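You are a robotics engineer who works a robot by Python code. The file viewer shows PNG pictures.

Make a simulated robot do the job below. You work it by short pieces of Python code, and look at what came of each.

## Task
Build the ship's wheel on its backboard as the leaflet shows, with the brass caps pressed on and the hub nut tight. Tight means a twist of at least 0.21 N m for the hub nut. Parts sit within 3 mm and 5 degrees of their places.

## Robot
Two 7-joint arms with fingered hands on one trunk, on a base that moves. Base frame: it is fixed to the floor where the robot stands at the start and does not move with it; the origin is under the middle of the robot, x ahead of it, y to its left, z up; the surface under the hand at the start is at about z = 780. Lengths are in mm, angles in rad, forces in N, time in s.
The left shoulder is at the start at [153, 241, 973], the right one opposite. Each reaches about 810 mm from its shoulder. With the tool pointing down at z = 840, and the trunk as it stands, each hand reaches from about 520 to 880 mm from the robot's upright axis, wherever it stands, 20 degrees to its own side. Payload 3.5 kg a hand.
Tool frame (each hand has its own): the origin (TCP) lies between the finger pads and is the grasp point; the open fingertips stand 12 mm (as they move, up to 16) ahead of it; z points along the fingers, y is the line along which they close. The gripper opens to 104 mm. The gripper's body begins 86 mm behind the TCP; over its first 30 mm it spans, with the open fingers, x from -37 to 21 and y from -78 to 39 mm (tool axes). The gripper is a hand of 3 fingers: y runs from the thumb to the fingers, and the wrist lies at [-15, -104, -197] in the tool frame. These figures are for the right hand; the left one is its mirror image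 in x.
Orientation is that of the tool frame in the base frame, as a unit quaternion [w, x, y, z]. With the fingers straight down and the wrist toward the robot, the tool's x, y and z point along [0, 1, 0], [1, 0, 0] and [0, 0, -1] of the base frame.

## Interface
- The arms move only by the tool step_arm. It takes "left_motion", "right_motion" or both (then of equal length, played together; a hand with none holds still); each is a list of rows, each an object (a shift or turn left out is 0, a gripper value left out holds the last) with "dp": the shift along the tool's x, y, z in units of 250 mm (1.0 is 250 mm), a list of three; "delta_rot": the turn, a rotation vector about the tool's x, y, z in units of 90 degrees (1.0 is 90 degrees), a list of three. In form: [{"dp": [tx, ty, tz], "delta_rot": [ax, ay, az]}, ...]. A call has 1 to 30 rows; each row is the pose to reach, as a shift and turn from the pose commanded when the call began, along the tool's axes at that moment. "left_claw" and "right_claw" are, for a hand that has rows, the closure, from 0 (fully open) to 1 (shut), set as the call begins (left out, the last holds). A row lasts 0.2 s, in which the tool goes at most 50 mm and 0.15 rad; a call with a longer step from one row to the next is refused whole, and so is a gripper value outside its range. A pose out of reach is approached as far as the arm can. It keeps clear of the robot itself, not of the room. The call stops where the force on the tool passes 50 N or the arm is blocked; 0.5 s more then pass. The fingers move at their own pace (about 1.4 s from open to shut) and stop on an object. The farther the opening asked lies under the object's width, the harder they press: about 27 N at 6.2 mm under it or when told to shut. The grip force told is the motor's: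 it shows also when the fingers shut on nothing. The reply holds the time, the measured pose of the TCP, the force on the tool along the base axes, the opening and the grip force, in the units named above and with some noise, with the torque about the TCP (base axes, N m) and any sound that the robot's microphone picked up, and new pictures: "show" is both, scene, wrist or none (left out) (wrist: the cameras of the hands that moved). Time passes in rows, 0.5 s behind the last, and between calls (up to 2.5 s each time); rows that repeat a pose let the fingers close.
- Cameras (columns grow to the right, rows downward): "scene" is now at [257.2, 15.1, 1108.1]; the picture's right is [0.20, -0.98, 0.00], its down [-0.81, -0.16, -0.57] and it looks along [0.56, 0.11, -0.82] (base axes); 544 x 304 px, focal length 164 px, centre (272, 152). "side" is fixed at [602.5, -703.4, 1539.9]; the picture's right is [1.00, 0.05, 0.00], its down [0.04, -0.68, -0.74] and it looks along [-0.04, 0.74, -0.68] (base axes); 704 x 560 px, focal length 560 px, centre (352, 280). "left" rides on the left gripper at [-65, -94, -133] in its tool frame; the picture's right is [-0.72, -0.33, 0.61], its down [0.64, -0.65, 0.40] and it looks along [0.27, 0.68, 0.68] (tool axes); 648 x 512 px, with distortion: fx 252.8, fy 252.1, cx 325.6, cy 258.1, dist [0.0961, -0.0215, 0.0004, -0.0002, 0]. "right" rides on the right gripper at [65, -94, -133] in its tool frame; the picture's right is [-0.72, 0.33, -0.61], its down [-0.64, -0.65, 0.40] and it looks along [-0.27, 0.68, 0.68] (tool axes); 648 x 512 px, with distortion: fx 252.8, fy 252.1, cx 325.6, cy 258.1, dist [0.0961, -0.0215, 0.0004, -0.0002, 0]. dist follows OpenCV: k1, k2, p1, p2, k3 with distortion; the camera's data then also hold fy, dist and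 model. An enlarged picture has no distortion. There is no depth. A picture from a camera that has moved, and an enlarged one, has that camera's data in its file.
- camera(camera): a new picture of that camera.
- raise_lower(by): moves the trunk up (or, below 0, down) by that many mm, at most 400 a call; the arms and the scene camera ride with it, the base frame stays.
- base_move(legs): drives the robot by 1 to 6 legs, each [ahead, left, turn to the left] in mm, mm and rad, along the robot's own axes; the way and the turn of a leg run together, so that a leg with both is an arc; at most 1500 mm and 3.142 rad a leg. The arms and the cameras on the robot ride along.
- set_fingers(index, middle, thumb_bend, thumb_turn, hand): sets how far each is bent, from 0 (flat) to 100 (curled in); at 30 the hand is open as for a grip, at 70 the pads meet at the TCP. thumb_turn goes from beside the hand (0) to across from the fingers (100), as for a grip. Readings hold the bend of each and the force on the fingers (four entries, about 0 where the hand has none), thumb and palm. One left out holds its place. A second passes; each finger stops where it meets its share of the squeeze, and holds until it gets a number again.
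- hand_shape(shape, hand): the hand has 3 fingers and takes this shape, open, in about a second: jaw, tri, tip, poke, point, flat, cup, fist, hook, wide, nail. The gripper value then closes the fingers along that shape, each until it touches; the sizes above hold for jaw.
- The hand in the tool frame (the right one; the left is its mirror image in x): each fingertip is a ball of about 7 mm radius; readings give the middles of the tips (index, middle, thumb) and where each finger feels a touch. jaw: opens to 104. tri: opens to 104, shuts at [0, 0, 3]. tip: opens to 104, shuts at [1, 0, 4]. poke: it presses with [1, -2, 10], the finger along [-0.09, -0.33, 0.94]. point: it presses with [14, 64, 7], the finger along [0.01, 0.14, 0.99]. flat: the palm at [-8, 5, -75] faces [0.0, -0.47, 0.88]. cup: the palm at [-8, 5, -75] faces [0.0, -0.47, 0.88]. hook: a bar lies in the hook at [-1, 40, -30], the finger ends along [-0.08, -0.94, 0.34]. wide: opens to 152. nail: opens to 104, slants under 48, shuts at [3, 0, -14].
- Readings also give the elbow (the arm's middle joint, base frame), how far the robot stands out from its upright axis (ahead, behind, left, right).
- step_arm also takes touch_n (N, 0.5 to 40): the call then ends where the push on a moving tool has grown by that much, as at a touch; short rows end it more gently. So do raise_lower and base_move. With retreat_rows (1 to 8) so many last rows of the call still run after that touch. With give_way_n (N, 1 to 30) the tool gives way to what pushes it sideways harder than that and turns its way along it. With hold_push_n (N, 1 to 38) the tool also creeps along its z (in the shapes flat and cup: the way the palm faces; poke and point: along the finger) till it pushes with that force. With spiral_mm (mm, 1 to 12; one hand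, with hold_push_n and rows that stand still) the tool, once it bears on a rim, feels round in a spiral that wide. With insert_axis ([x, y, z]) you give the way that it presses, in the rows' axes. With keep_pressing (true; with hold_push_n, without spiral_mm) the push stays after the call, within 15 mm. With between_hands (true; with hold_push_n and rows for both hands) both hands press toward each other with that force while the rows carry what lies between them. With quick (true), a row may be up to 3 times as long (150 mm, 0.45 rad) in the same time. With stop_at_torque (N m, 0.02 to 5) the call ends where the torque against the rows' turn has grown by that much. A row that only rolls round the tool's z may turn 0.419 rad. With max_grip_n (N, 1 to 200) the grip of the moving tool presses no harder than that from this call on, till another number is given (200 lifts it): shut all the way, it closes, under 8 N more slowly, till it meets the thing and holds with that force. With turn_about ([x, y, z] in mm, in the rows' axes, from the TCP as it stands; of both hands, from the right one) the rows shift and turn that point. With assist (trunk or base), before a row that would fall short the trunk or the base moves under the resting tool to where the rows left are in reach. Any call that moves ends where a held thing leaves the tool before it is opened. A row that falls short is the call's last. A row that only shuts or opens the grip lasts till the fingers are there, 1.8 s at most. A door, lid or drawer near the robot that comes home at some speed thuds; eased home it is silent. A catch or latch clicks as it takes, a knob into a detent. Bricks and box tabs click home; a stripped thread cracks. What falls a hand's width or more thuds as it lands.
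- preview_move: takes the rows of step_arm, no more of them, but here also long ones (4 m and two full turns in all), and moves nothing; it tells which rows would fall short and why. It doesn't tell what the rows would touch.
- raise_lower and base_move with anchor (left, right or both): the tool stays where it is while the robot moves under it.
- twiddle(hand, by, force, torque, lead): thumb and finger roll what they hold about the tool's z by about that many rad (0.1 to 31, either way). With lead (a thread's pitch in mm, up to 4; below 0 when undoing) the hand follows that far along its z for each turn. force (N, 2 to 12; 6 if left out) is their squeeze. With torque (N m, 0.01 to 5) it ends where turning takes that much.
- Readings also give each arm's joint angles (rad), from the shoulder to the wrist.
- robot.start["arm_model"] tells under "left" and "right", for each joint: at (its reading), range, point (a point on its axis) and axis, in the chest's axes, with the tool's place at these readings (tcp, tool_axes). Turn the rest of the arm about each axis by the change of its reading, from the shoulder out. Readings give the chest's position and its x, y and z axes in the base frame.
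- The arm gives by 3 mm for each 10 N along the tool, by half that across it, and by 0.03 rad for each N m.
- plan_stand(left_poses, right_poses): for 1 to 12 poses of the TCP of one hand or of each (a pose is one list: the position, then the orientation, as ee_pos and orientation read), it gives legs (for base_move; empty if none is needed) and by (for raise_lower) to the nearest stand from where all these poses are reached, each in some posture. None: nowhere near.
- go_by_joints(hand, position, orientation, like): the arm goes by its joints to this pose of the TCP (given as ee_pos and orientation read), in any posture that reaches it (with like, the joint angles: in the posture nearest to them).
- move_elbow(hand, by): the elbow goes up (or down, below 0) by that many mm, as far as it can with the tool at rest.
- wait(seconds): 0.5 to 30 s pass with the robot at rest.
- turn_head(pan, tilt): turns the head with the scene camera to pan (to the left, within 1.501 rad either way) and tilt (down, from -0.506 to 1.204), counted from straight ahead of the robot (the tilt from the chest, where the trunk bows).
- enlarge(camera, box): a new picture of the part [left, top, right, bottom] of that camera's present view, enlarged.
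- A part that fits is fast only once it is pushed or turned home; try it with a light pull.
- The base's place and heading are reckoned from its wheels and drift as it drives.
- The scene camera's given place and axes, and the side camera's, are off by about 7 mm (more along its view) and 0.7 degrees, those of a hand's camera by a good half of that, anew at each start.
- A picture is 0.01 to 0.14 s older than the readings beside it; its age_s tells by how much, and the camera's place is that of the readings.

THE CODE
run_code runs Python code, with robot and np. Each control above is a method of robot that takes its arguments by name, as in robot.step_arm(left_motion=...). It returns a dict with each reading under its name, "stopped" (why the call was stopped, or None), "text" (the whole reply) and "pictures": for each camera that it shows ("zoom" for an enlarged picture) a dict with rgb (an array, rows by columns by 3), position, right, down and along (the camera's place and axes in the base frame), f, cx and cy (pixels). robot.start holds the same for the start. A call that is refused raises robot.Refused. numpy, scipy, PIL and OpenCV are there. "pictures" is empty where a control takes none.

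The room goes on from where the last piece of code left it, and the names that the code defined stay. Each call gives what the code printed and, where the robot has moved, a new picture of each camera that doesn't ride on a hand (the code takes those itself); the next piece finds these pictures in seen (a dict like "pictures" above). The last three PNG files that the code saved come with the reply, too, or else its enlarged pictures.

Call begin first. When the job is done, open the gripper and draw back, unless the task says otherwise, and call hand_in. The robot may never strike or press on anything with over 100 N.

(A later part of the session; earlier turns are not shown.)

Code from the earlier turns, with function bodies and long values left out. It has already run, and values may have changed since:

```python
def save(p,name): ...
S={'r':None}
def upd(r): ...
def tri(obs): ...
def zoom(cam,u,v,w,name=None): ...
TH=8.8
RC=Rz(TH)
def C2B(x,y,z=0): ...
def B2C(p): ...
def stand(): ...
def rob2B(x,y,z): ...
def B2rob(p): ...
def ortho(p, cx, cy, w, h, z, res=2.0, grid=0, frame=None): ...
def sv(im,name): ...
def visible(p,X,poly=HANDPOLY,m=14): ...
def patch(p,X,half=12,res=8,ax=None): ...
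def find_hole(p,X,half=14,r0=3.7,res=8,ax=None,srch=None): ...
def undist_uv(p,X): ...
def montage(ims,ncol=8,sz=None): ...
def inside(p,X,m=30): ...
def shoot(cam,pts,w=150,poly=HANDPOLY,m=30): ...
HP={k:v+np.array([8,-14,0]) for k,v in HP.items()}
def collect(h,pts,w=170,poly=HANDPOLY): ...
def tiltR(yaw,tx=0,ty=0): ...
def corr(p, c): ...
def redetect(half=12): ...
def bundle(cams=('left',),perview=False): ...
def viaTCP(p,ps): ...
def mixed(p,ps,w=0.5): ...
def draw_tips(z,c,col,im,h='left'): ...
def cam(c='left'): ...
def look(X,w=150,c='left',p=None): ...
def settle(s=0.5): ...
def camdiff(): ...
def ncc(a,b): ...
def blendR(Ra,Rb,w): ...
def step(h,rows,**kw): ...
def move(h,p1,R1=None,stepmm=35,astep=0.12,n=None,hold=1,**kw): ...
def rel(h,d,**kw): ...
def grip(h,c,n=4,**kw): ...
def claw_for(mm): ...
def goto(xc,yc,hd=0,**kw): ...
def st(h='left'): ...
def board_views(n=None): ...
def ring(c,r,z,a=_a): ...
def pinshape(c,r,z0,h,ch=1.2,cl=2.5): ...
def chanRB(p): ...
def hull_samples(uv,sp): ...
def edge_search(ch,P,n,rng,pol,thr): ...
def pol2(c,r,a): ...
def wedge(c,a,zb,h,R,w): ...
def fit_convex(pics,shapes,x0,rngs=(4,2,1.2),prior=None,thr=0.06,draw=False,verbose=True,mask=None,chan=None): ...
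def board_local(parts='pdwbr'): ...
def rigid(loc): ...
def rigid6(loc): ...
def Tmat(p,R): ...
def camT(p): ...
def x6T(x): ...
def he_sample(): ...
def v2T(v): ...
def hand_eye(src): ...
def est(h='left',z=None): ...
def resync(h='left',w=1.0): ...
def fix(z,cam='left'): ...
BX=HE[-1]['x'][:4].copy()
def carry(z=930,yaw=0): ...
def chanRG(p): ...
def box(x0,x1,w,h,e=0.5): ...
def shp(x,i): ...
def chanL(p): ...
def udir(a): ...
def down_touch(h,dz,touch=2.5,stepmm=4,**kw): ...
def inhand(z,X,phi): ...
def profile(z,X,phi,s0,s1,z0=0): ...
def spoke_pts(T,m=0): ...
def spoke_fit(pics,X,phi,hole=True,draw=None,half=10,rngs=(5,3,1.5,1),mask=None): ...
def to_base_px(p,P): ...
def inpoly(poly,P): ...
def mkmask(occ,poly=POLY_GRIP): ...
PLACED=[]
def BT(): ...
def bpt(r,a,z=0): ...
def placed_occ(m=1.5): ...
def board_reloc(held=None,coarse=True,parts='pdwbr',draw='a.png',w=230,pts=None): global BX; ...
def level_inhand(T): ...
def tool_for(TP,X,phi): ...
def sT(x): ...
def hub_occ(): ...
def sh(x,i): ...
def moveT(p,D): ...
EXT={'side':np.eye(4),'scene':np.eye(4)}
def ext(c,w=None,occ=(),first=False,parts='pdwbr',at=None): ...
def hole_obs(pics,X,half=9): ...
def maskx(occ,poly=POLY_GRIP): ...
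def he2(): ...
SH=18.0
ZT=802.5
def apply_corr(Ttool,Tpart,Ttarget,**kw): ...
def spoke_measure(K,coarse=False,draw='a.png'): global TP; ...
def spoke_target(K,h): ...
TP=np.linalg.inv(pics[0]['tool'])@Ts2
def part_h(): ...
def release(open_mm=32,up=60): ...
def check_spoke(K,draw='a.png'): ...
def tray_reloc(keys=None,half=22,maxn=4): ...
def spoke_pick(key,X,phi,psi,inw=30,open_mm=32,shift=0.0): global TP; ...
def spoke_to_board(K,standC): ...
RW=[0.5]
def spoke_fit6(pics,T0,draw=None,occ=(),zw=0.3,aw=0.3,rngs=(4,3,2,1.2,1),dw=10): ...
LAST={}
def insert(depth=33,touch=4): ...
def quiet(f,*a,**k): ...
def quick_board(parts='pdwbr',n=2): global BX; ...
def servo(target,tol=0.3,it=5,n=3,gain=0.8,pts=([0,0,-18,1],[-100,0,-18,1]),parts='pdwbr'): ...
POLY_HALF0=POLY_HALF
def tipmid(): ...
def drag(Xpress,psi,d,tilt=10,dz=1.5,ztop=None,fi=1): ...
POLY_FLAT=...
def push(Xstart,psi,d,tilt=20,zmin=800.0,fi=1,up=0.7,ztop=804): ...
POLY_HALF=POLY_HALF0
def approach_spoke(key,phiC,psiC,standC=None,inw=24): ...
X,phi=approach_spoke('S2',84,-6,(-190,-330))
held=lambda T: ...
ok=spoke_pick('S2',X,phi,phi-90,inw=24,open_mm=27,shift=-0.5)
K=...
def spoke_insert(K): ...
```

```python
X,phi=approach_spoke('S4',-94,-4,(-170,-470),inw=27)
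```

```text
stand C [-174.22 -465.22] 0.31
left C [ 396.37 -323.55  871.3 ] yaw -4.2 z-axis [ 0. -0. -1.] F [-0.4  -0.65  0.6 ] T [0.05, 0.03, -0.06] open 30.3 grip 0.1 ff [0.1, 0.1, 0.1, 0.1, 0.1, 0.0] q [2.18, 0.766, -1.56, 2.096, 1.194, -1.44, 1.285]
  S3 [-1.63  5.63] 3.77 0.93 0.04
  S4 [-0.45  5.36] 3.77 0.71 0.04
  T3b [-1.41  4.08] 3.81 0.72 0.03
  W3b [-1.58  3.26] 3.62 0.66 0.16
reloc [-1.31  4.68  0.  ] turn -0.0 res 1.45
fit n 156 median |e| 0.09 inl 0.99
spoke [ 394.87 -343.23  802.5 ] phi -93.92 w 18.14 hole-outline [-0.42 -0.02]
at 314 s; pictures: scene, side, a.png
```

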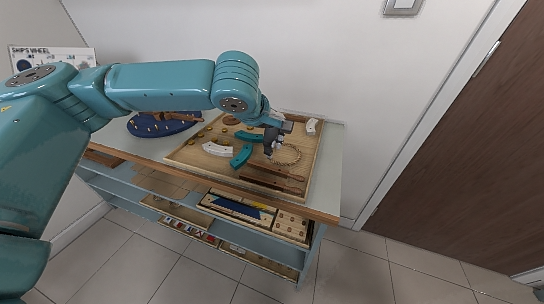

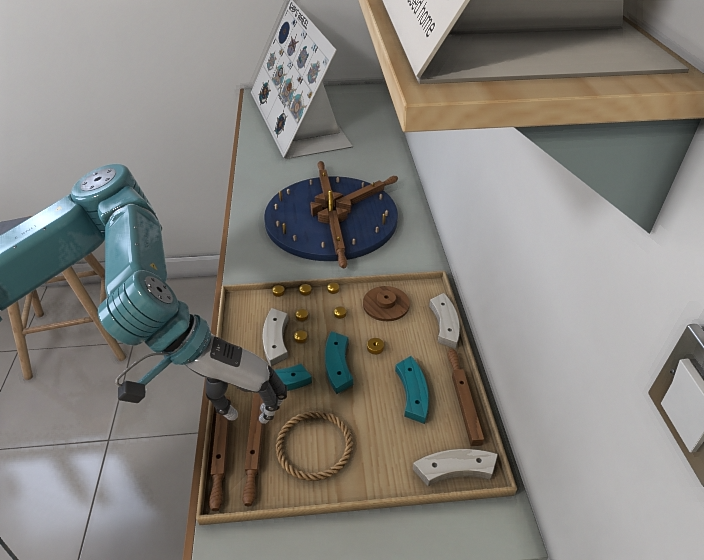

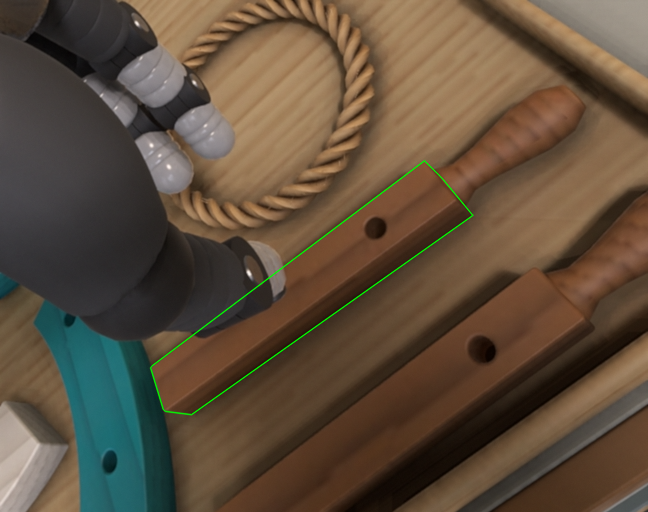

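```python
ok=spoke_pick('S4',X,phi,phi+90,inw=27,open_mm=27,shift=-0.5)
if ok:
    K=-60
    Tt,Ts=spoke_to_board(K,(-10,-50))
```

```text
left C [ 398.6  -318.93  800.8 ] yaw -4.0 z-axis [ 0. -0. -1.] F [ 0.17 -0.23  1.3 ] T [0.01, 0.01, -0.01] open 28.2 grip 0.0 ff [0.0, 0.2, 0.0, 0.1, 0.0, 0.1] q [2.049, 0.796, -1.656, 2.14, 1.002, -1.349, 1.356]
left C [ 397.66 -318.49  800.8 ] yaw -4.2 z-axis [ 0. -0. -1.] F [0.01 0.71 0.7 ] T [0.03, 0.03, 0.04] open 12.5 grip 15.7 ff [9.5, 4.7, 0.1, 0.0, 14.0, 0.0] q [2.047, 0.796, -1.658, 2.142, 1.0, -1.349, 1.356]
[[-5.1, 10.7, 4.1], [11.2, 12.2, 4.0], [-0.2, -16.4, 2.1]] [[-5.5, 6.9, 3.6], [11.2, 7.9, 4.0], [0.2, -11.0, 2.6]]
TP [-24.94  -1.5   -5.  ] -1.0
left C [ 398.28 -318.38  885.1 ] yaw -4.2 z-axis [ 0. -0. -1.] F [ 1.12  0.03 -0.6 ] T [-0.04, -0.02, -0.02] open 12.5 grip 16.1 ff [9.4, 4.7, 0.0, 0.0, 14.1, 0.0] q [2.206, 0.782, -1.55, 2.084, 1.229, -1.445, 1.253]
stand C [-11.6  -51.43] -0.03
left C [643.12 208.16 892.1 ] yaw 63.7 z-axis [ 0.  0. -1.] F [-0.04  1.02 -0.4 ] T [0.01, 0.01, 0.04] open 12.7 grip 16.0 ff [9.1, 5.0, 0.1, 0.0, 14.2, 0.0] q [2.461, 0.496, -2.03, 1.496, 1.449, -1.693, 1.97]
elbow C [ 382.14  315.96 1113.6 ]
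 coarse shift [-3.06  4.14 -0.79] 0.31
fit n 932 median |e| 0.14 inl 0.94
 board [550.2  252.07 798.57] a 33.69 change [ 0.26 -0.02  0.59] 0.04
OFF by [-0.28  4.29 -1.57] 0.1 deg
, -1.974, 1.203]
right_elbow: [221.9, -565.4, 988.3]
left joints allow a turn about the tool's z of: [3.142, -1.222]
trunk travel left (down, up): [-85.0, 669.0]
robot x, y, heading: [-3.5, -52.4, 0.153]
stands out: [691.0, 240.0, 442.0, 609.0]
chest position: [124.9, -30.6, 992.3]
chest axes: [[0.9223, 0.1479, -0.357], [-0.1583, 0.9874, 0.0], [0.3525, 0.0565, 0.9341]]
head pan, tilt: [0.353, 0.7]
fit n 799 median |e| 0.17 inl 0.97
 board [549.87 251.75 798.43] a 33.64 change [-0.33 -0.32 -0.14] -0.06
fit n 761 median |e| 0.13 inl 0.90
  side corr [-3.29  3.85 -0.32] 0.29 [-0.01  0.04]
fit n 584 median |e| 0.01 inl 0.92
  scene corr [ 1.92 -0.73  0.19] 0.1 [-0.02 -0.05]
fit n 453 median |e| 0.01 inl 0.94
 spoke [662.97 199.08 851.41] phi -26.01 pitch,roll [0.84 0.03] dims [-104.09   27.09   18.33   18.52] hole res [array([ 0.09, -0.52]), array([-0.07, -0.8 ])] shift [ 0.6  -0.8  -0.77] 0.37
 hole bottom (radial,lateral,height) [-0.54  3.05 34.98] inner end [-104.52    2.4    36.5 ] TP [-25.84  -1.95  -4.23]
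at 332 s; pictures: scene, side, a.png
```

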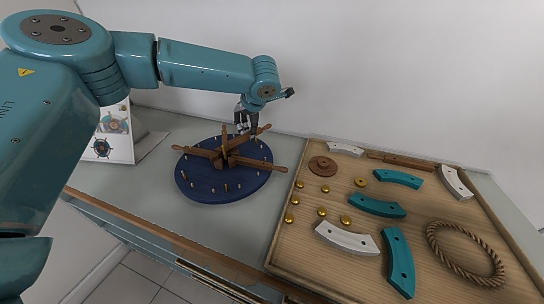

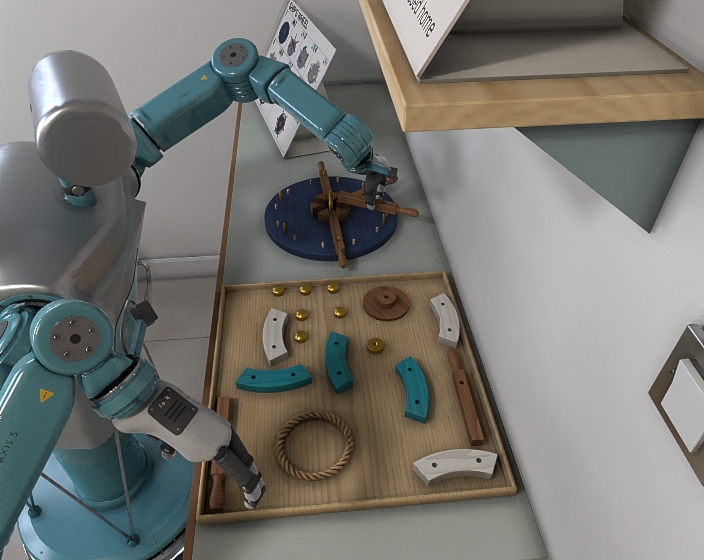

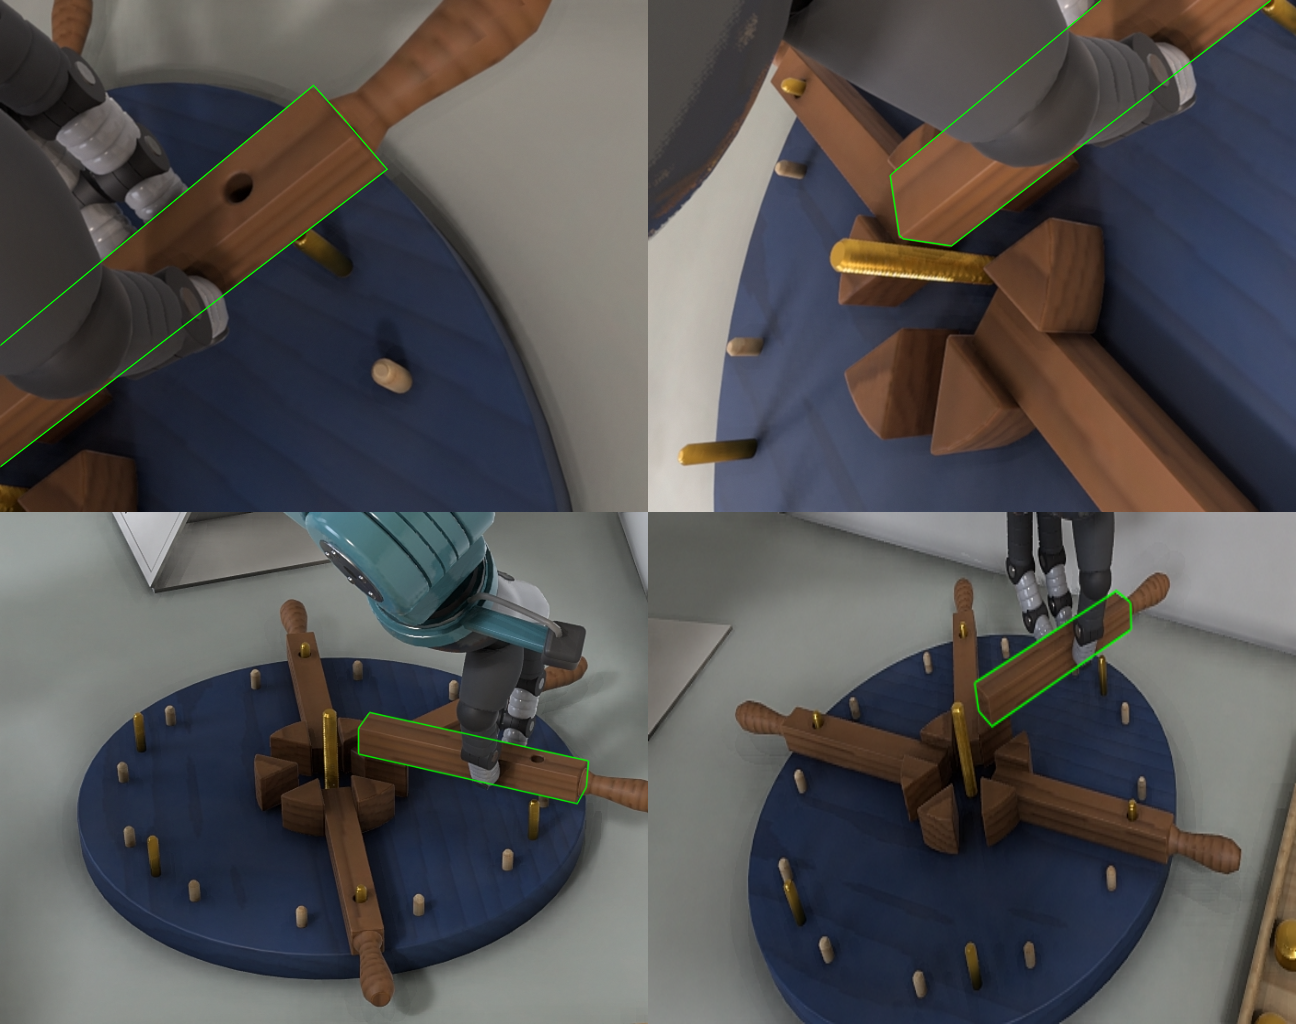

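```python
RW[0]=0.02; T2=spoke_fit6(LAST['pics'],Ts,'b.png',dw=10); T3=spoke_fit6(LAST['pics'],Ts,None,dw=0.3)
for T in (Ts,T2,T3):
    L=np.linalg.inv(spoke_target(K,0))@T; print((L@[0,0,-18,1])[:3],(L@[0,0,0,1])[:3],(L@[-100,0,-18,1])[:3])
```

```text
fit n 461 median |e| 0.02 inl 0.93
 spoke [662.86 198.54 851.53] phi -25.96 pitch,roll [0.87 2.24] dims [-104.09   27.08   18.33   18.52] hole res [array([ 0.11, -0.07]), array([-0.03, -0.37])] shift [-0.11 -0.53  0.11] 0.05
fit n 459 median |e| 0.02 inl 0.96
 spoke [662.93 198.7  851.22] phi -25.89 pitch,roll [0.96 2.34] dims [-103.88   26.38   18.81   18.17] hole res [array([0.05, 0.01]), array([-0.08, -0.1 ])] shift [-0.04 -0.38 -0.19] 0.11
[-0.54  3.05 16.98] [-0.27  3.04 34.98] [-100.52    2.42   18.45]
[-0.41  3.21 17.11] [-0.14  2.51 35.1 ] [-100.4     2.5    18.62]
[-0.44  3.41 16.81] [-0.14  2.68 34.79] [-100.43    2.59   18.48]
at 332 s; pictures: b.png
```

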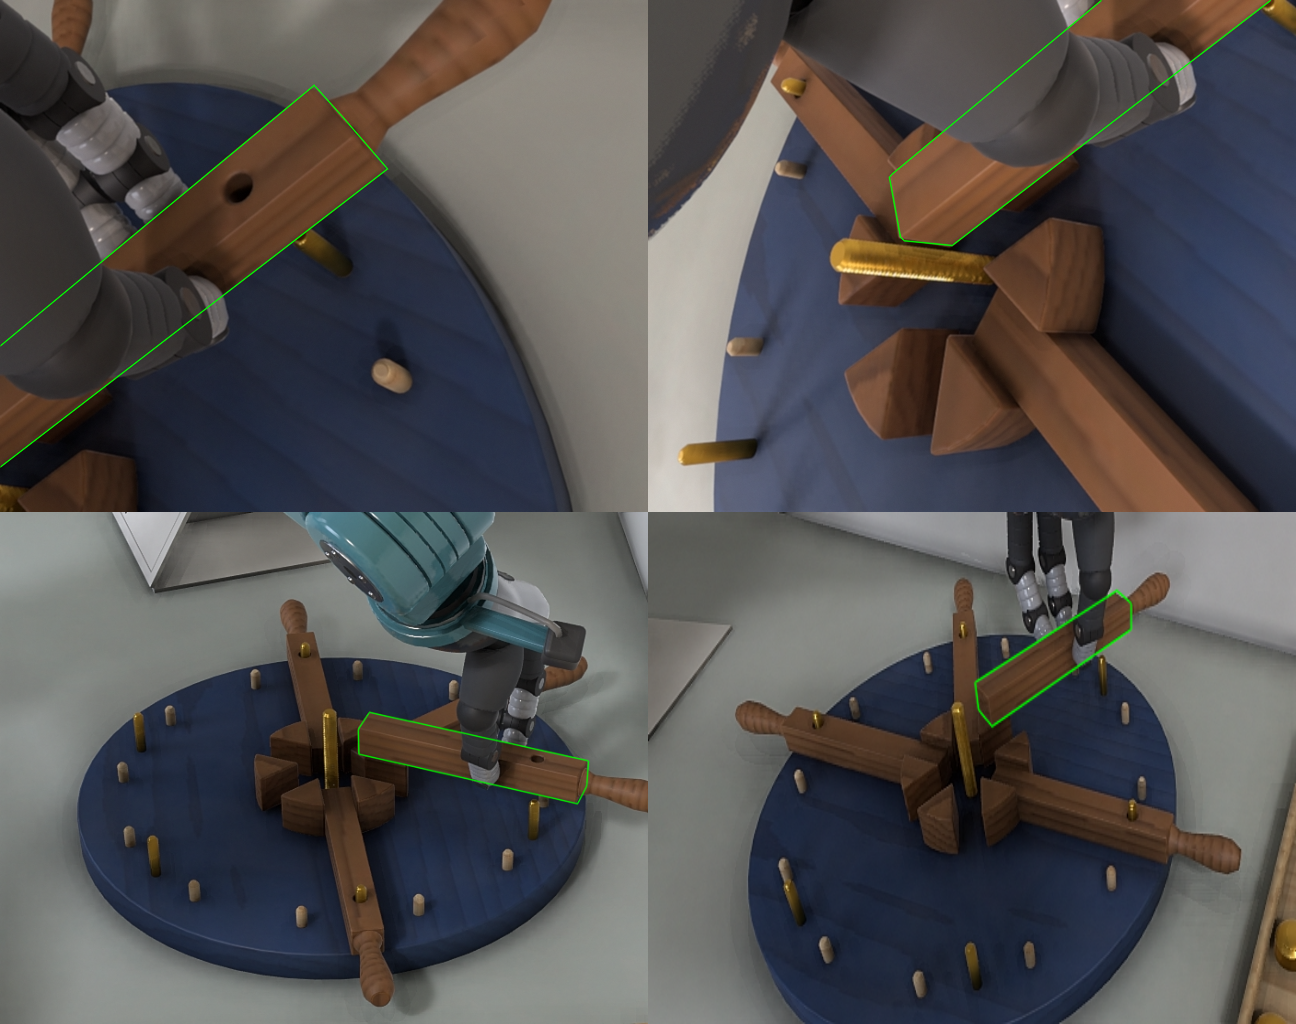

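```python
RW[0]=0.08; TP=np.linalg.inv(Tt)@T2
print(spoke_insert(K))
```

```text
err [-0.42  3.15  6.64 -0.4   2.47  8.15]
  err [ 0.04  0.51  1.46  0.04 -0.15  1.65]
  err [-0.74 -0.28  0.16 -0.74 -0.1   0.41]
  err [-0.48 -0.79  2.34 -0.44  0.77  0.37]
  err [ 0.1   0.04  0.76  0.1   0.73 -0.01]
  err [0.11 0.26 0.21 0.11 0.08 0.13]
fit n 691 median |e| 0.18 inl 0.97
 board [550.04 251.03 798.54] a 33.57 change [ 0.02 -0.51 -0.21] -0.07
fit n 717 median |e| 0.12 inl 0.90
  side corr [ 0.31 -1.37 -0.61] 0.03 [0. 0.]
fit n 560 median |e| 0.01 inl 0.90
  scene corr [ 0.28 -1.32 -0.67] 0.05 [-0. -0.]
fit n 406 median |e| 0.02 inl 0.94
 spoke [661.8  195.69 838.09] phi -26.41 pitch,roll [-0.08 -0.1 ] dims [-104.1    27.08   18.33   18.5 ] hole res [array([ 0.18, -0.09]), array([-0.09, -0.38])] shift [ 0.01  0.26 -0.35] -0.1
 hole bottom (radial,lateral,height) [-0.26  0.16 21.56] inner end [-104.26    0.12   21.4 ] TP [-25.74  -2.61  -4.65]
STOPPED: stopped in row 13 (left hand): the force on the tool changed by as much as was asked; the commanded pose now lies on the row's line, as far along as the tool got
left C [639.22 209.78 811.3 ] yaw 64.2 z-axis [-0.02 -0.02 -1.  ] F [-0.44 -0.24  0.3 ] T [0.02, 0.04, -0.02] open 12.4 grip 16.2 ff [9.7, 5.1, 0.2, 0.1, 14.2, 0.0] q [2.337, 0.517, -2.084, 1.559, 1.388, -1.585, 2.087]
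bottom above board -0.4172321748530976
True
at 347 s; pictures: scene, side, a.png
```

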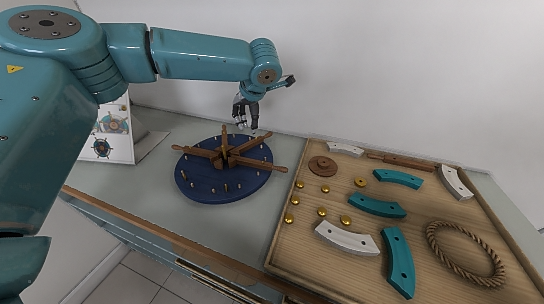

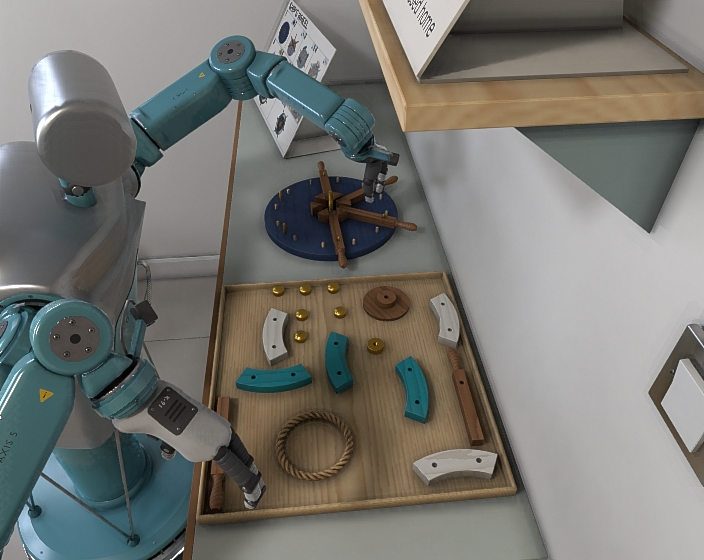

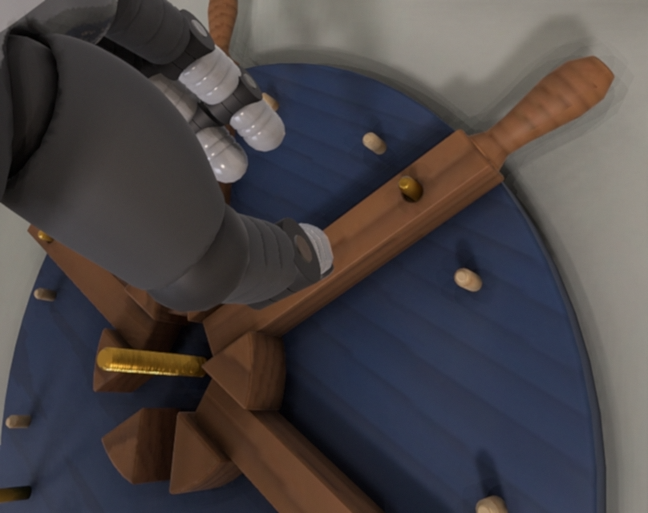

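```python
carry(910); goto(-240,-460)
upd(robot.hand_shape(shape='flat',hand='left'))
r=move('left',C2B(290,-320,880),tiltR(0)); settle(); st()
POLY_HALF=POLY_FLAT; tray_reloc(); POLY_HALF=POLY_HALF0
z=look(HP['S3']+RC@[0,20,0],250); X=find_hole(z,HP['S3'])['X']; phi=TH-90; print(B2C(X))
sv(ortho(z,370,-330,260,140,ZT,4,10),'a.png')
push(X-26*udir(phi)-udir(phi+90)*17,phi+90,RC@[23,1,0],zmin=801,tilt=30,up=0.4)
r=move('left',C2B(290,-320,880),tiltR(0)); settle()
z=look(C2B(365,-320,800),300); sv(ortho(z,370,-330,260,140,ZT,4,10),'b.png')
```

```text
stand C [-239.33 -470.73] 0.42
left C [ 289.3  -322.96  881.  ] yaw 0.1 z-axis [ 0.  0. -1.] F [ 0.68 -0.21  0.5 ] T [-0.04, 0.0, -0.03] open 96.1 grip 0.0 ff [0.0, 0.0, 0.0, 0.0, 0.0, 0.0] q [2.484, 0.766, -1.82, 2.243, 1.312, -1.37, 1.504]
  S3 [-2.39 -1.76] 3.75 0.83 0.03
  T3b [-2.17 -2.59] 3.72 0.98 0.07
  W3b [-2.06 -2.64] 3.82 0.65 0.11
  W3a [-2.12 -2.87] 3.77 0.63 0.12
reloc [-2.19 -2.52  0.  ] turn -0.11 res 0.67
[ 343.35 -348.32  802.5 ]
STOPPED: stopped in row 7 (left hand): the force on the tool changed by as much as was asked; the commanded pose now lies on the row's line, as far along as the tool got
 down: tip [ 328.38 -325.06  804.28] [None, [11.2, 104.9, -14.1], None] [0.0, 0.6, 0.1, 0.1, 0.2, 0.0]
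 pushed: tip [ 351.14 -322.84  804.77] None [0.0, 0.2, 0.0, 0.0, 0.1, 0.0] [0.19 0.58 0.1 ]
at 368 s; pictures: scene, side, a.png, b.png
```

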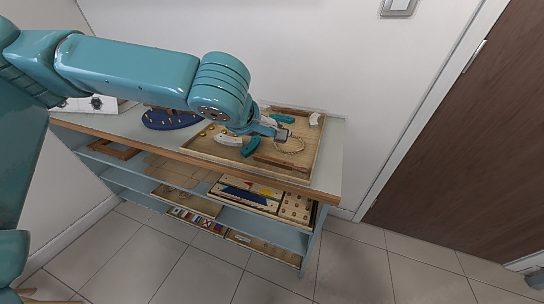

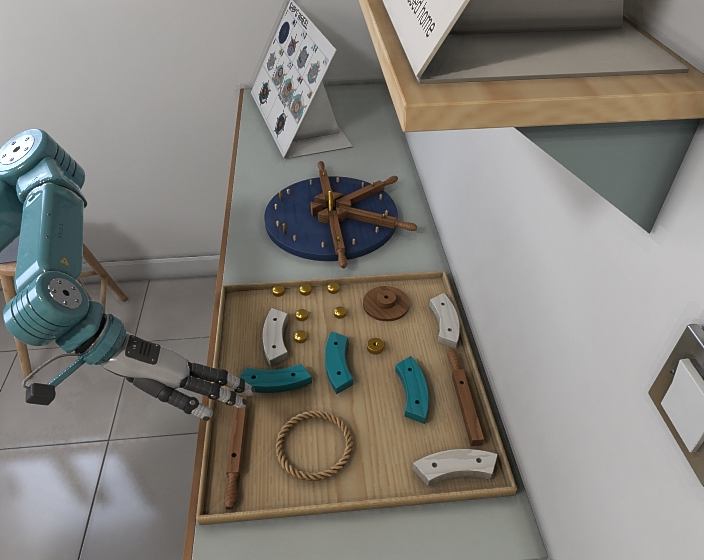

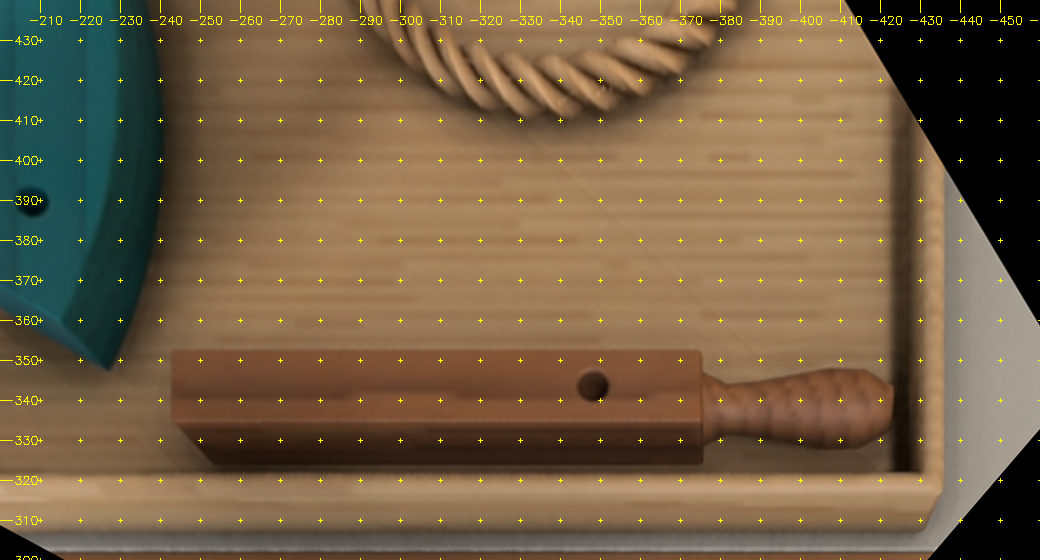

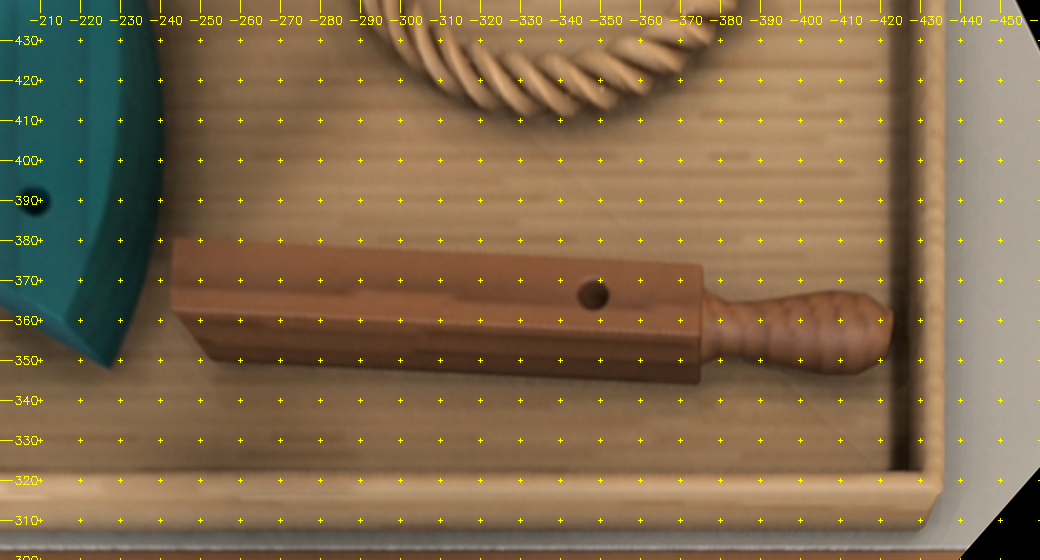

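```python
HP['S3']=C2B(366,-348,ZT)
upd(robot.hand_shape(shape='jaw',hand='left')); grip('left',claw_for(27),n=6)
X,phi=approach_spoke('S3',-93,-3,None,inw=27)
ok=spoke_pick('S3',X,phi,phi+90,inw=26,open_mm=27,shift=-0.5)
if ok:
    K=-180
    Tt,Ts=spoke_to_board(K,(-80,10))
```

```text
left C [ 367.75 -320.84  871.2 ] yaw -2.9 z-axis [ 0.  0. -1.] F [-0.02 -0.1   0.1 ] T [-0.01, 0.0, 0.01] open 27.8 grip 0.0 ff [0.1, 0.1, 0.1, 0.0, 0.0, 0.0] q [2.382, 0.705, -1.843, 1.946, 1.279, -1.229, 1.26]
  S3 [-1.15 -0.78] 3.74 0.79 0.05
  T3b [-1.25 -1.29] 3.81 0.67 0.03
  W3b [-1.57 -1.56] 3.7 0.84 0.12
  W3a [-1.85 -1.94] 3.63 0.91 0.16
reloc [-1.46 -1.41  0.  ] turn 0.09 res 0.69
fit n 157 median |e| 0.09 inl 1.00
spoke [ 365.23 -349.05  802.5 ] phi -92.81 w 18.17 hole-outline [-0.41  0.28]
left C [ 366.49 -323.07  799.5 ] yaw -2.9 z-axis [ 0.  0. -1.] F [-1.03  0.56  0.4 ] T [0.0, -0.03, -0.01] open 27.8 grip 0.0 ff [0.1, 0.0, 0.0, 0.0, 0.1, 0.0] q [2.274, 0.693, -1.943, 1.99, 1.093, -1.141, 1.395]
left C [ 366.69 -323.1   799.1 ] yaw -2.9 z-axis [ 0.  0. -1.] F [ 0.22 -0.54 -1.  ] T [-0.01, 0.0, 0.01] open 15.4 grip 16.0 ff [8.7, 4.7, 0.0, 0.1, 13.3, 0.1] q [2.274, 0.693, -1.943, 1.99, 1.093, -1.141, 1.395]
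[[-5.3, 14.2, 3.7], [11.3, 13.9, 3.0], [-1.3, -13.9, 2.2]] [[-5.6, 9.0, 3.1], [11.0, 8.8, 3.1], [0.4, -9.0, 2.0]]
TP [-26.22  -1.5   -5.  ] -1.0
left C [ 366.09 -321.69  883.2 ] yaw -2.9 z-axis [ 0.  0. -1.] F [-0.14  0.43 -0.1 ] T [-0.05, 0.03, 0.0] open 14.9 grip 15.7 ff [8.2, 5.1, 0.0, 0.0, 13.4, 0.1] q [2.405, 0.696, -1.841, 1.934, 1.309, -1.234, 1.248]
stand C [-79.5   13.32] 0.48
left C [469.06 195.04 890.8 ] yaw -56.2 z-axis [ 0.   -0.01 -1.  ] F [ 0.28 -0.14  0.2 ] T [-0.01, -0.03, 0.01] open 15.5 grip 15.5 ff [9.1, 5.0, 0.0, 0.1, 14.3, 0.1] q [2.281, 1.016, -1.662, 1.953, 1.852, -1.042, -0.052]
elbow C [ 236.04  495.22 1048.1 ]
 coarse shift [-3.28  0.09 -0.55] 0.19
fit n 741 median |e| 0.12 inl 0.97
 board [546.75 251.   798.54] a 33.7 change [-0.01 -0.11  0.55] -0.05
fit n 582 median |e| 0.14 inl 0.93
 board [546.92 251.44 798.41] a 33.69 change [ 0.17  0.43 -0.14] -0.02
fit n 628 median |e| 0.12 inl 0.86
  side corr [-3.13  0.41 -0.13] 0.12 [ 0.03 -0.01]
fit n 362 median |e| 0.02 inl 0.93
  scene corr [-0.77  0.83  0.19] 0.01 [ 0.08 -0.02]
fit n 395 median |e| 0.11 inl 0.86
 spoke [443.1  181.46 853.36] phi -145.68 pitch,roll [-0.36  1.54] dims [-104.1    27.08   18.31   18.5 ] hole res [array([-0.14,  0.09]), array([ 0.56, -1.46]), array([-0.29, -0.55])] shift [ 0.39 -0.52  1.28] 0.56
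 hole bottom (radial,lateral,height) [ 0.31  1.13 36.96] inner end [-103.69   -0.01   36.31] TP [-26.19  -0.85  -6.28]
at 387 s; pictures: scene, side, a.png
```

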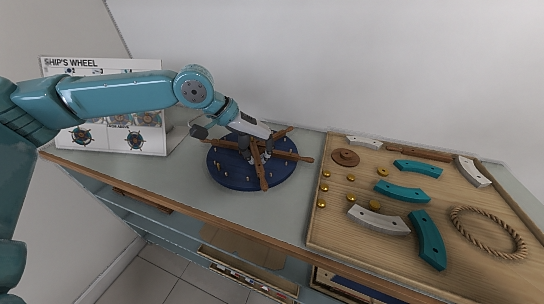

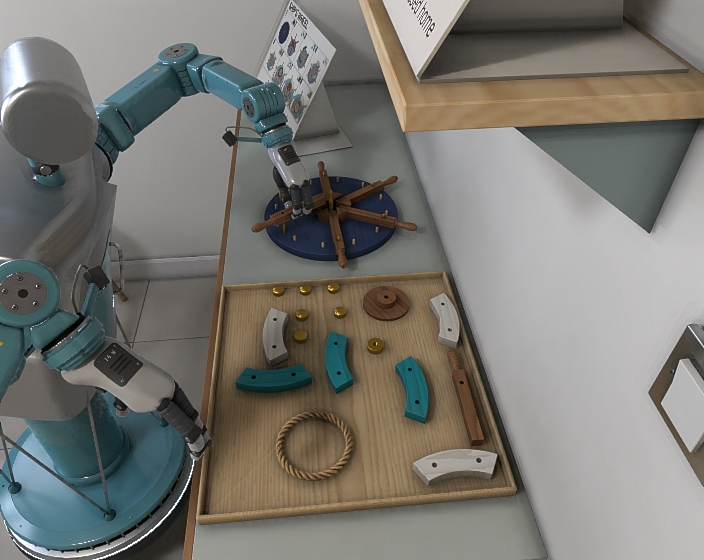

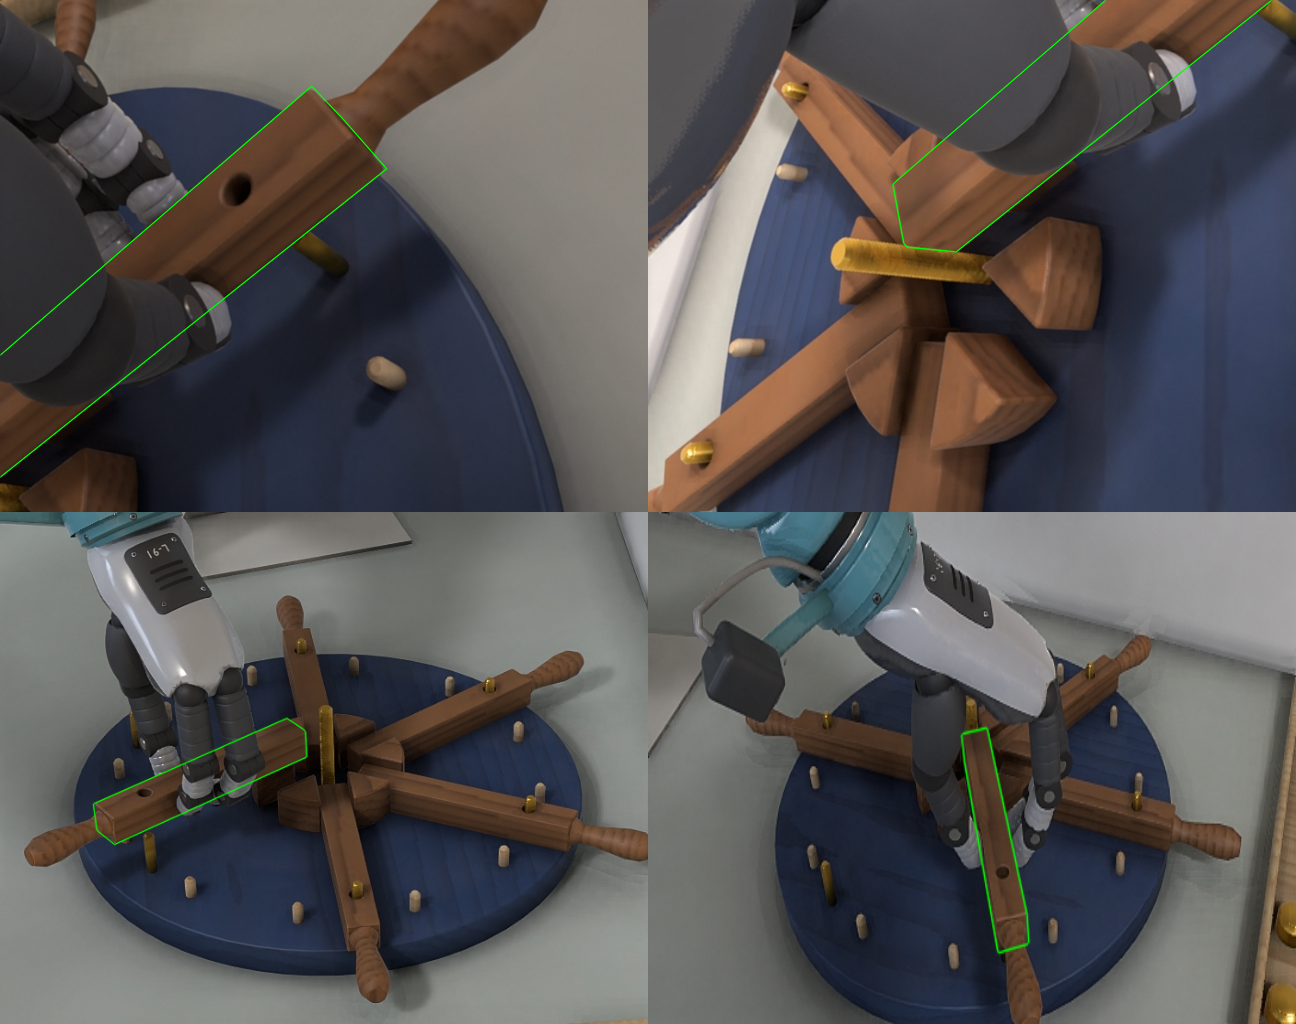

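```python
H=hole_obs(LAST['pics'],Ts[:3,3]); Xh,e=tri([(z,*uv) for z,uv in H]); print(B2C(Xh),e)
RW[0]=0.005; T2=spoke_fit6(LAST['pics'],Ts,'b.png',dw=10,zw=0.05); T3=spoke_fit6(LAST['pics'],T2,None,dw=0.3,zw=0.05); RW[0]=0.03
for T in (Ts,T2,T3):
    L=np.linalg.inv(spoke_target(K,0))@T; print((L@[0,0,-18,1])[:3],(L@[0,0,0,1])[:3],(L@[-100,0,-18,1])[:3])
```

```text
[443.43 181.23 852.55] [0.053076959765413476, 0.1099130573700238, 0.08622678620402192]
fit n 395 median |e| 0.10 inl 0.86
 spoke [443.04 181.54 853.36] phi -145.67 pitch,roll [-0.36  2.1 ] dims [-104.1    27.08   18.32   18.51] hole res [array([-0.06,  0.06]), array([ 0.66, -1.54]), array([-0.21, -0.63])] shift [-0.06  0.07 -0.  ] 0.01
fit n 396 median |e| 0.04 inl 0.89
 spoke [442.93 181.5  853.34] phi -145.72 pitch,roll [-0.35  2.46] dims [-103.94   26.64   18.52   18.42] hole res [array([0.05, 0.09]), array([ 0.73, -1.46]), array([-0.09, -0.55])] shift [-0.11 -0.03 -0.02] -0.05
[ 0.31  1.13 18.96] [ 0.2   0.65 36.96] [-99.69   0.03  18.34]
[ 0.32  1.21 18.97] [ 0.21  0.55 36.95] [-99.68   0.09  18.33]
[ 0.42  1.29 18.95] [ 0.32  0.52 36.93] [-99.57   0.26  18.33]
at 387 s; pictures: b.png
```

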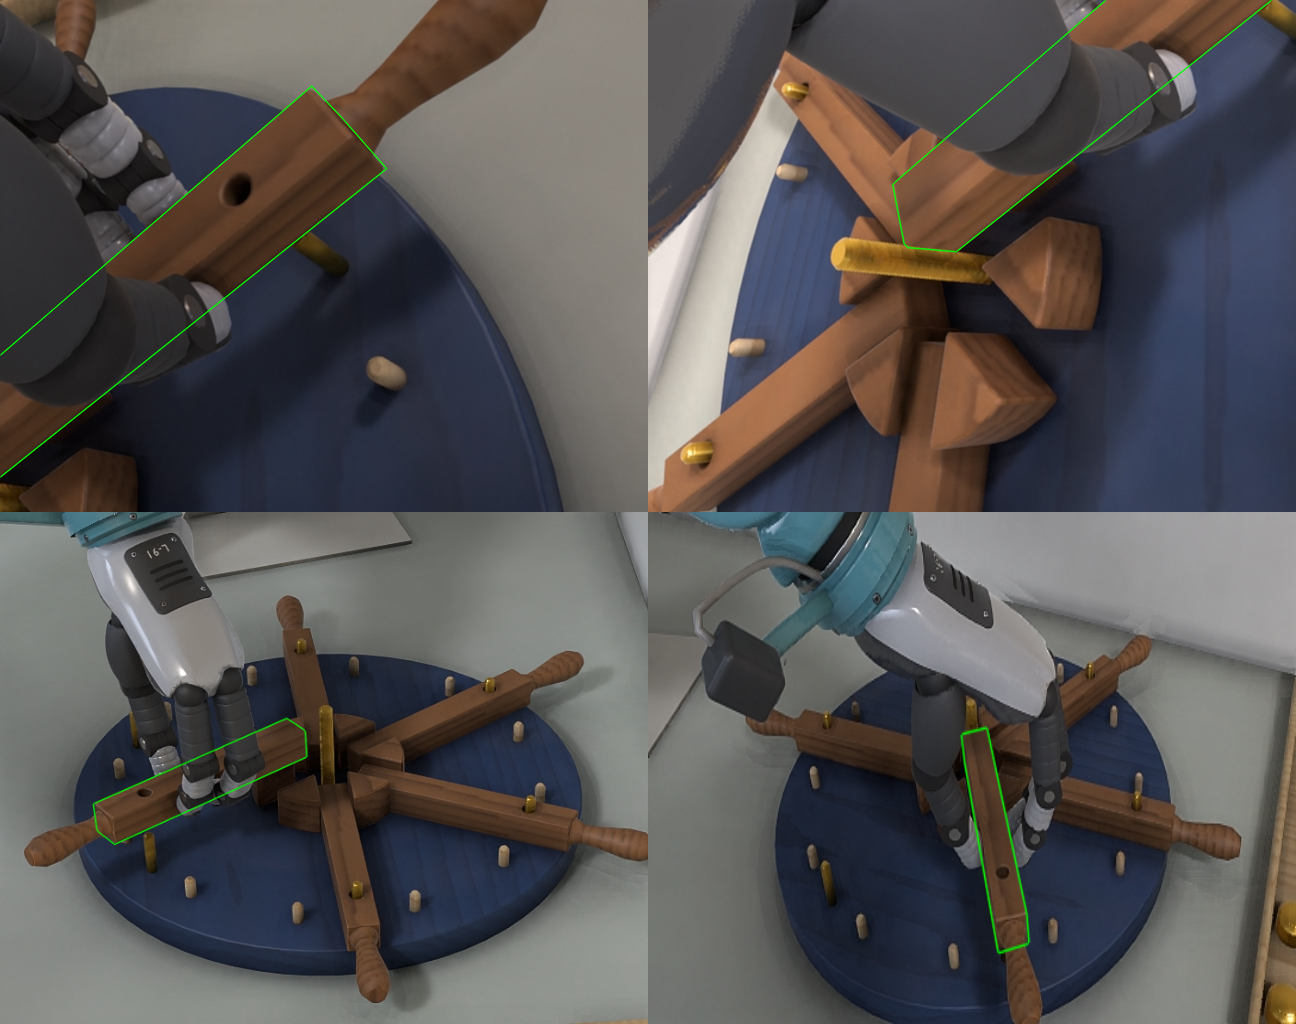

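```python
TP=np.linalg.inv(Tt)@T2
print(spoke_insert(K))
```

```text
err [0.34 1.21 8.44 0.34 0.09 7.81]
  err [-0.12  1.38  1.26 -0.12  1.12  1.28]
  err [-0.37  0.12  0.23 -0.37 -0.13  0.42]
  err [-0.25  0.07  1.71 -0.25 -0.16  1.74]
  err [ 0.73 -0.37  0.47  0.73  0.29  0.54]
  err [-0.16  0.33  0.43 -0.16  0.13  0.26]
fit n 504 median |e| 0.14 inl 0.90
 board [546.69 251.16 798.91] a 33.63 change [ 0.27  0.68 -0.13] 0.02
fit n 559 median |e| 0.13 inl 0.88
  side corr [-0.   -0.26 -0.2 ] -0.03 [ 0.02 -0.  ]
fit n 352 median |e| 0.02 inl 0.94
  scene corr [-0.08 -0.14 -0.38] -0.04 [ 0.   -0.01]
fit n 380 median |e| 0.21 inl 0.77
 spoke [442.67 182.39 839.8 ] phi -145.99 pitch,roll [0.5 1.2] dims [-104.09   27.08   18.32   18.51] hole res [array([-0.05,  0.15]), array([ 0.7 , -1.17]), array([-0.06, -0.29])] shift [0.35 0.25 0.02] 0.29
 hole bottom (radial,lateral,height) [-0.46  0.03 22.9 ] inner end [-104.46   -0.66   23.81] TP [-25.88  -0.86  -6.3 ]
left C [464.65 195.31 809.3 ] yaw -56.8 z-axis [-0.01  0.02 -1.  ] F [-0.64 -1.52  3.3 ] T [0.0, -0.03, -0.04] open 15.6 grip 15.6 ff [9.7, 5.7, 0.1, 0.1, 13.5, 0.0] q [2.169, 1.03, -1.765, 2.019, 1.691, -0.906, -0.028]
bottom above board -0.5152389291228019
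True
at 403 s; pictures: scene, side, a.png
```

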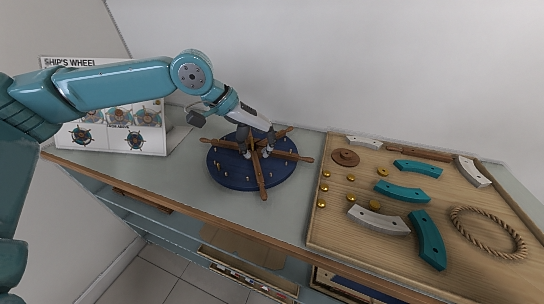

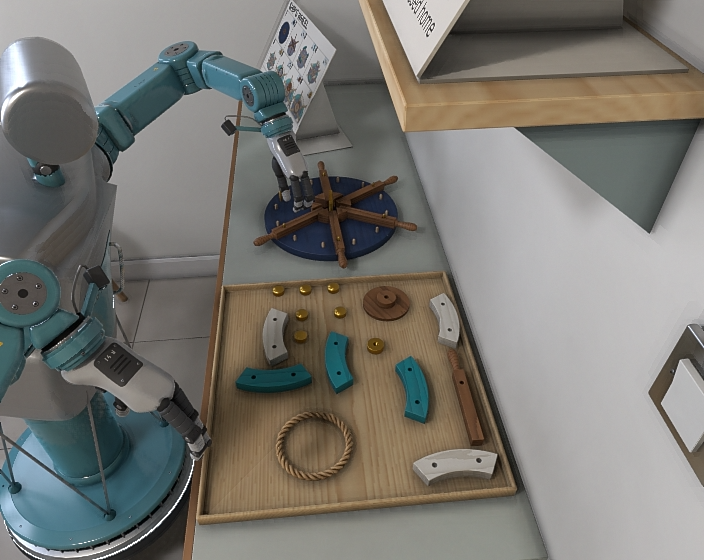

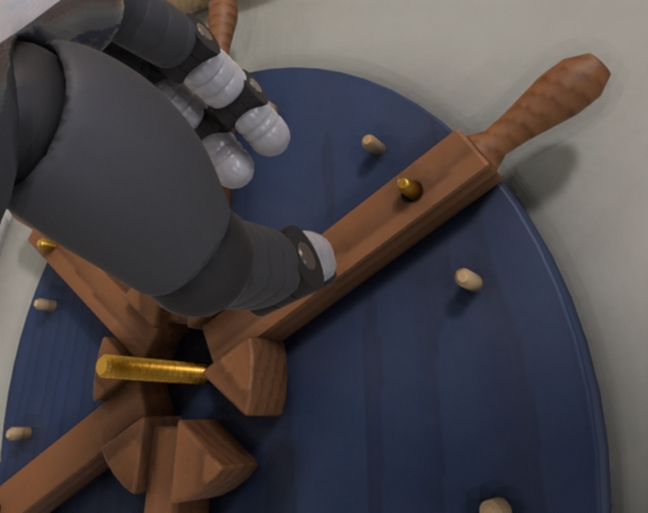

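```python
carry(910); goto(10,-420)
r=move('left',C2B(660,-250,880),tiltR(0)); settle(); st()
tray_reloc()
z=look(C2B(730,-260,800),260); sv(ortho(z,720,-280,280,140,ZT,4,10),'a.png')
pS=moveT(zoom('side',450,380,240),EXT['side']); sv(ortho(pS,690,-220,480,220,ZT,2.5,20),'b.png'); sv(ortho(pS,760,-220,480,80,780,2.5,10),'c.png')
```

```text
stand C [  10.59 -425.12] 0.6
left C [ 658.49 -250.08  881.  ] yaw 0.4 z-axis [-0. -0. -1.] F [-0.3   0.65 -0.2 ] T [-0.04, 0.04, -0.02] open 30.0 grip 0.0 ff [0.0, 0.0, 0.0, 0.1, 0.0, 0.0] q [2.33, 0.682, -1.791, 1.763, 1.295, -1.243, 1.145]
  T1b [ 2.81 -0.2 ] 3.87 0.86 0.05
  T1a [ 1.38 -0.49] 3.8 0.93 0.05
  W2b [2.44 0.25] 3.82 0.76 0.03
  S6 [1.07 0.2 ] 3.68 0.85 0.05
reloc [ 1.83 -0.05  0.  ] turn 0.32 res 0.98
at 410 s; pictures: scene, side, a.png, b.png, c.png
```

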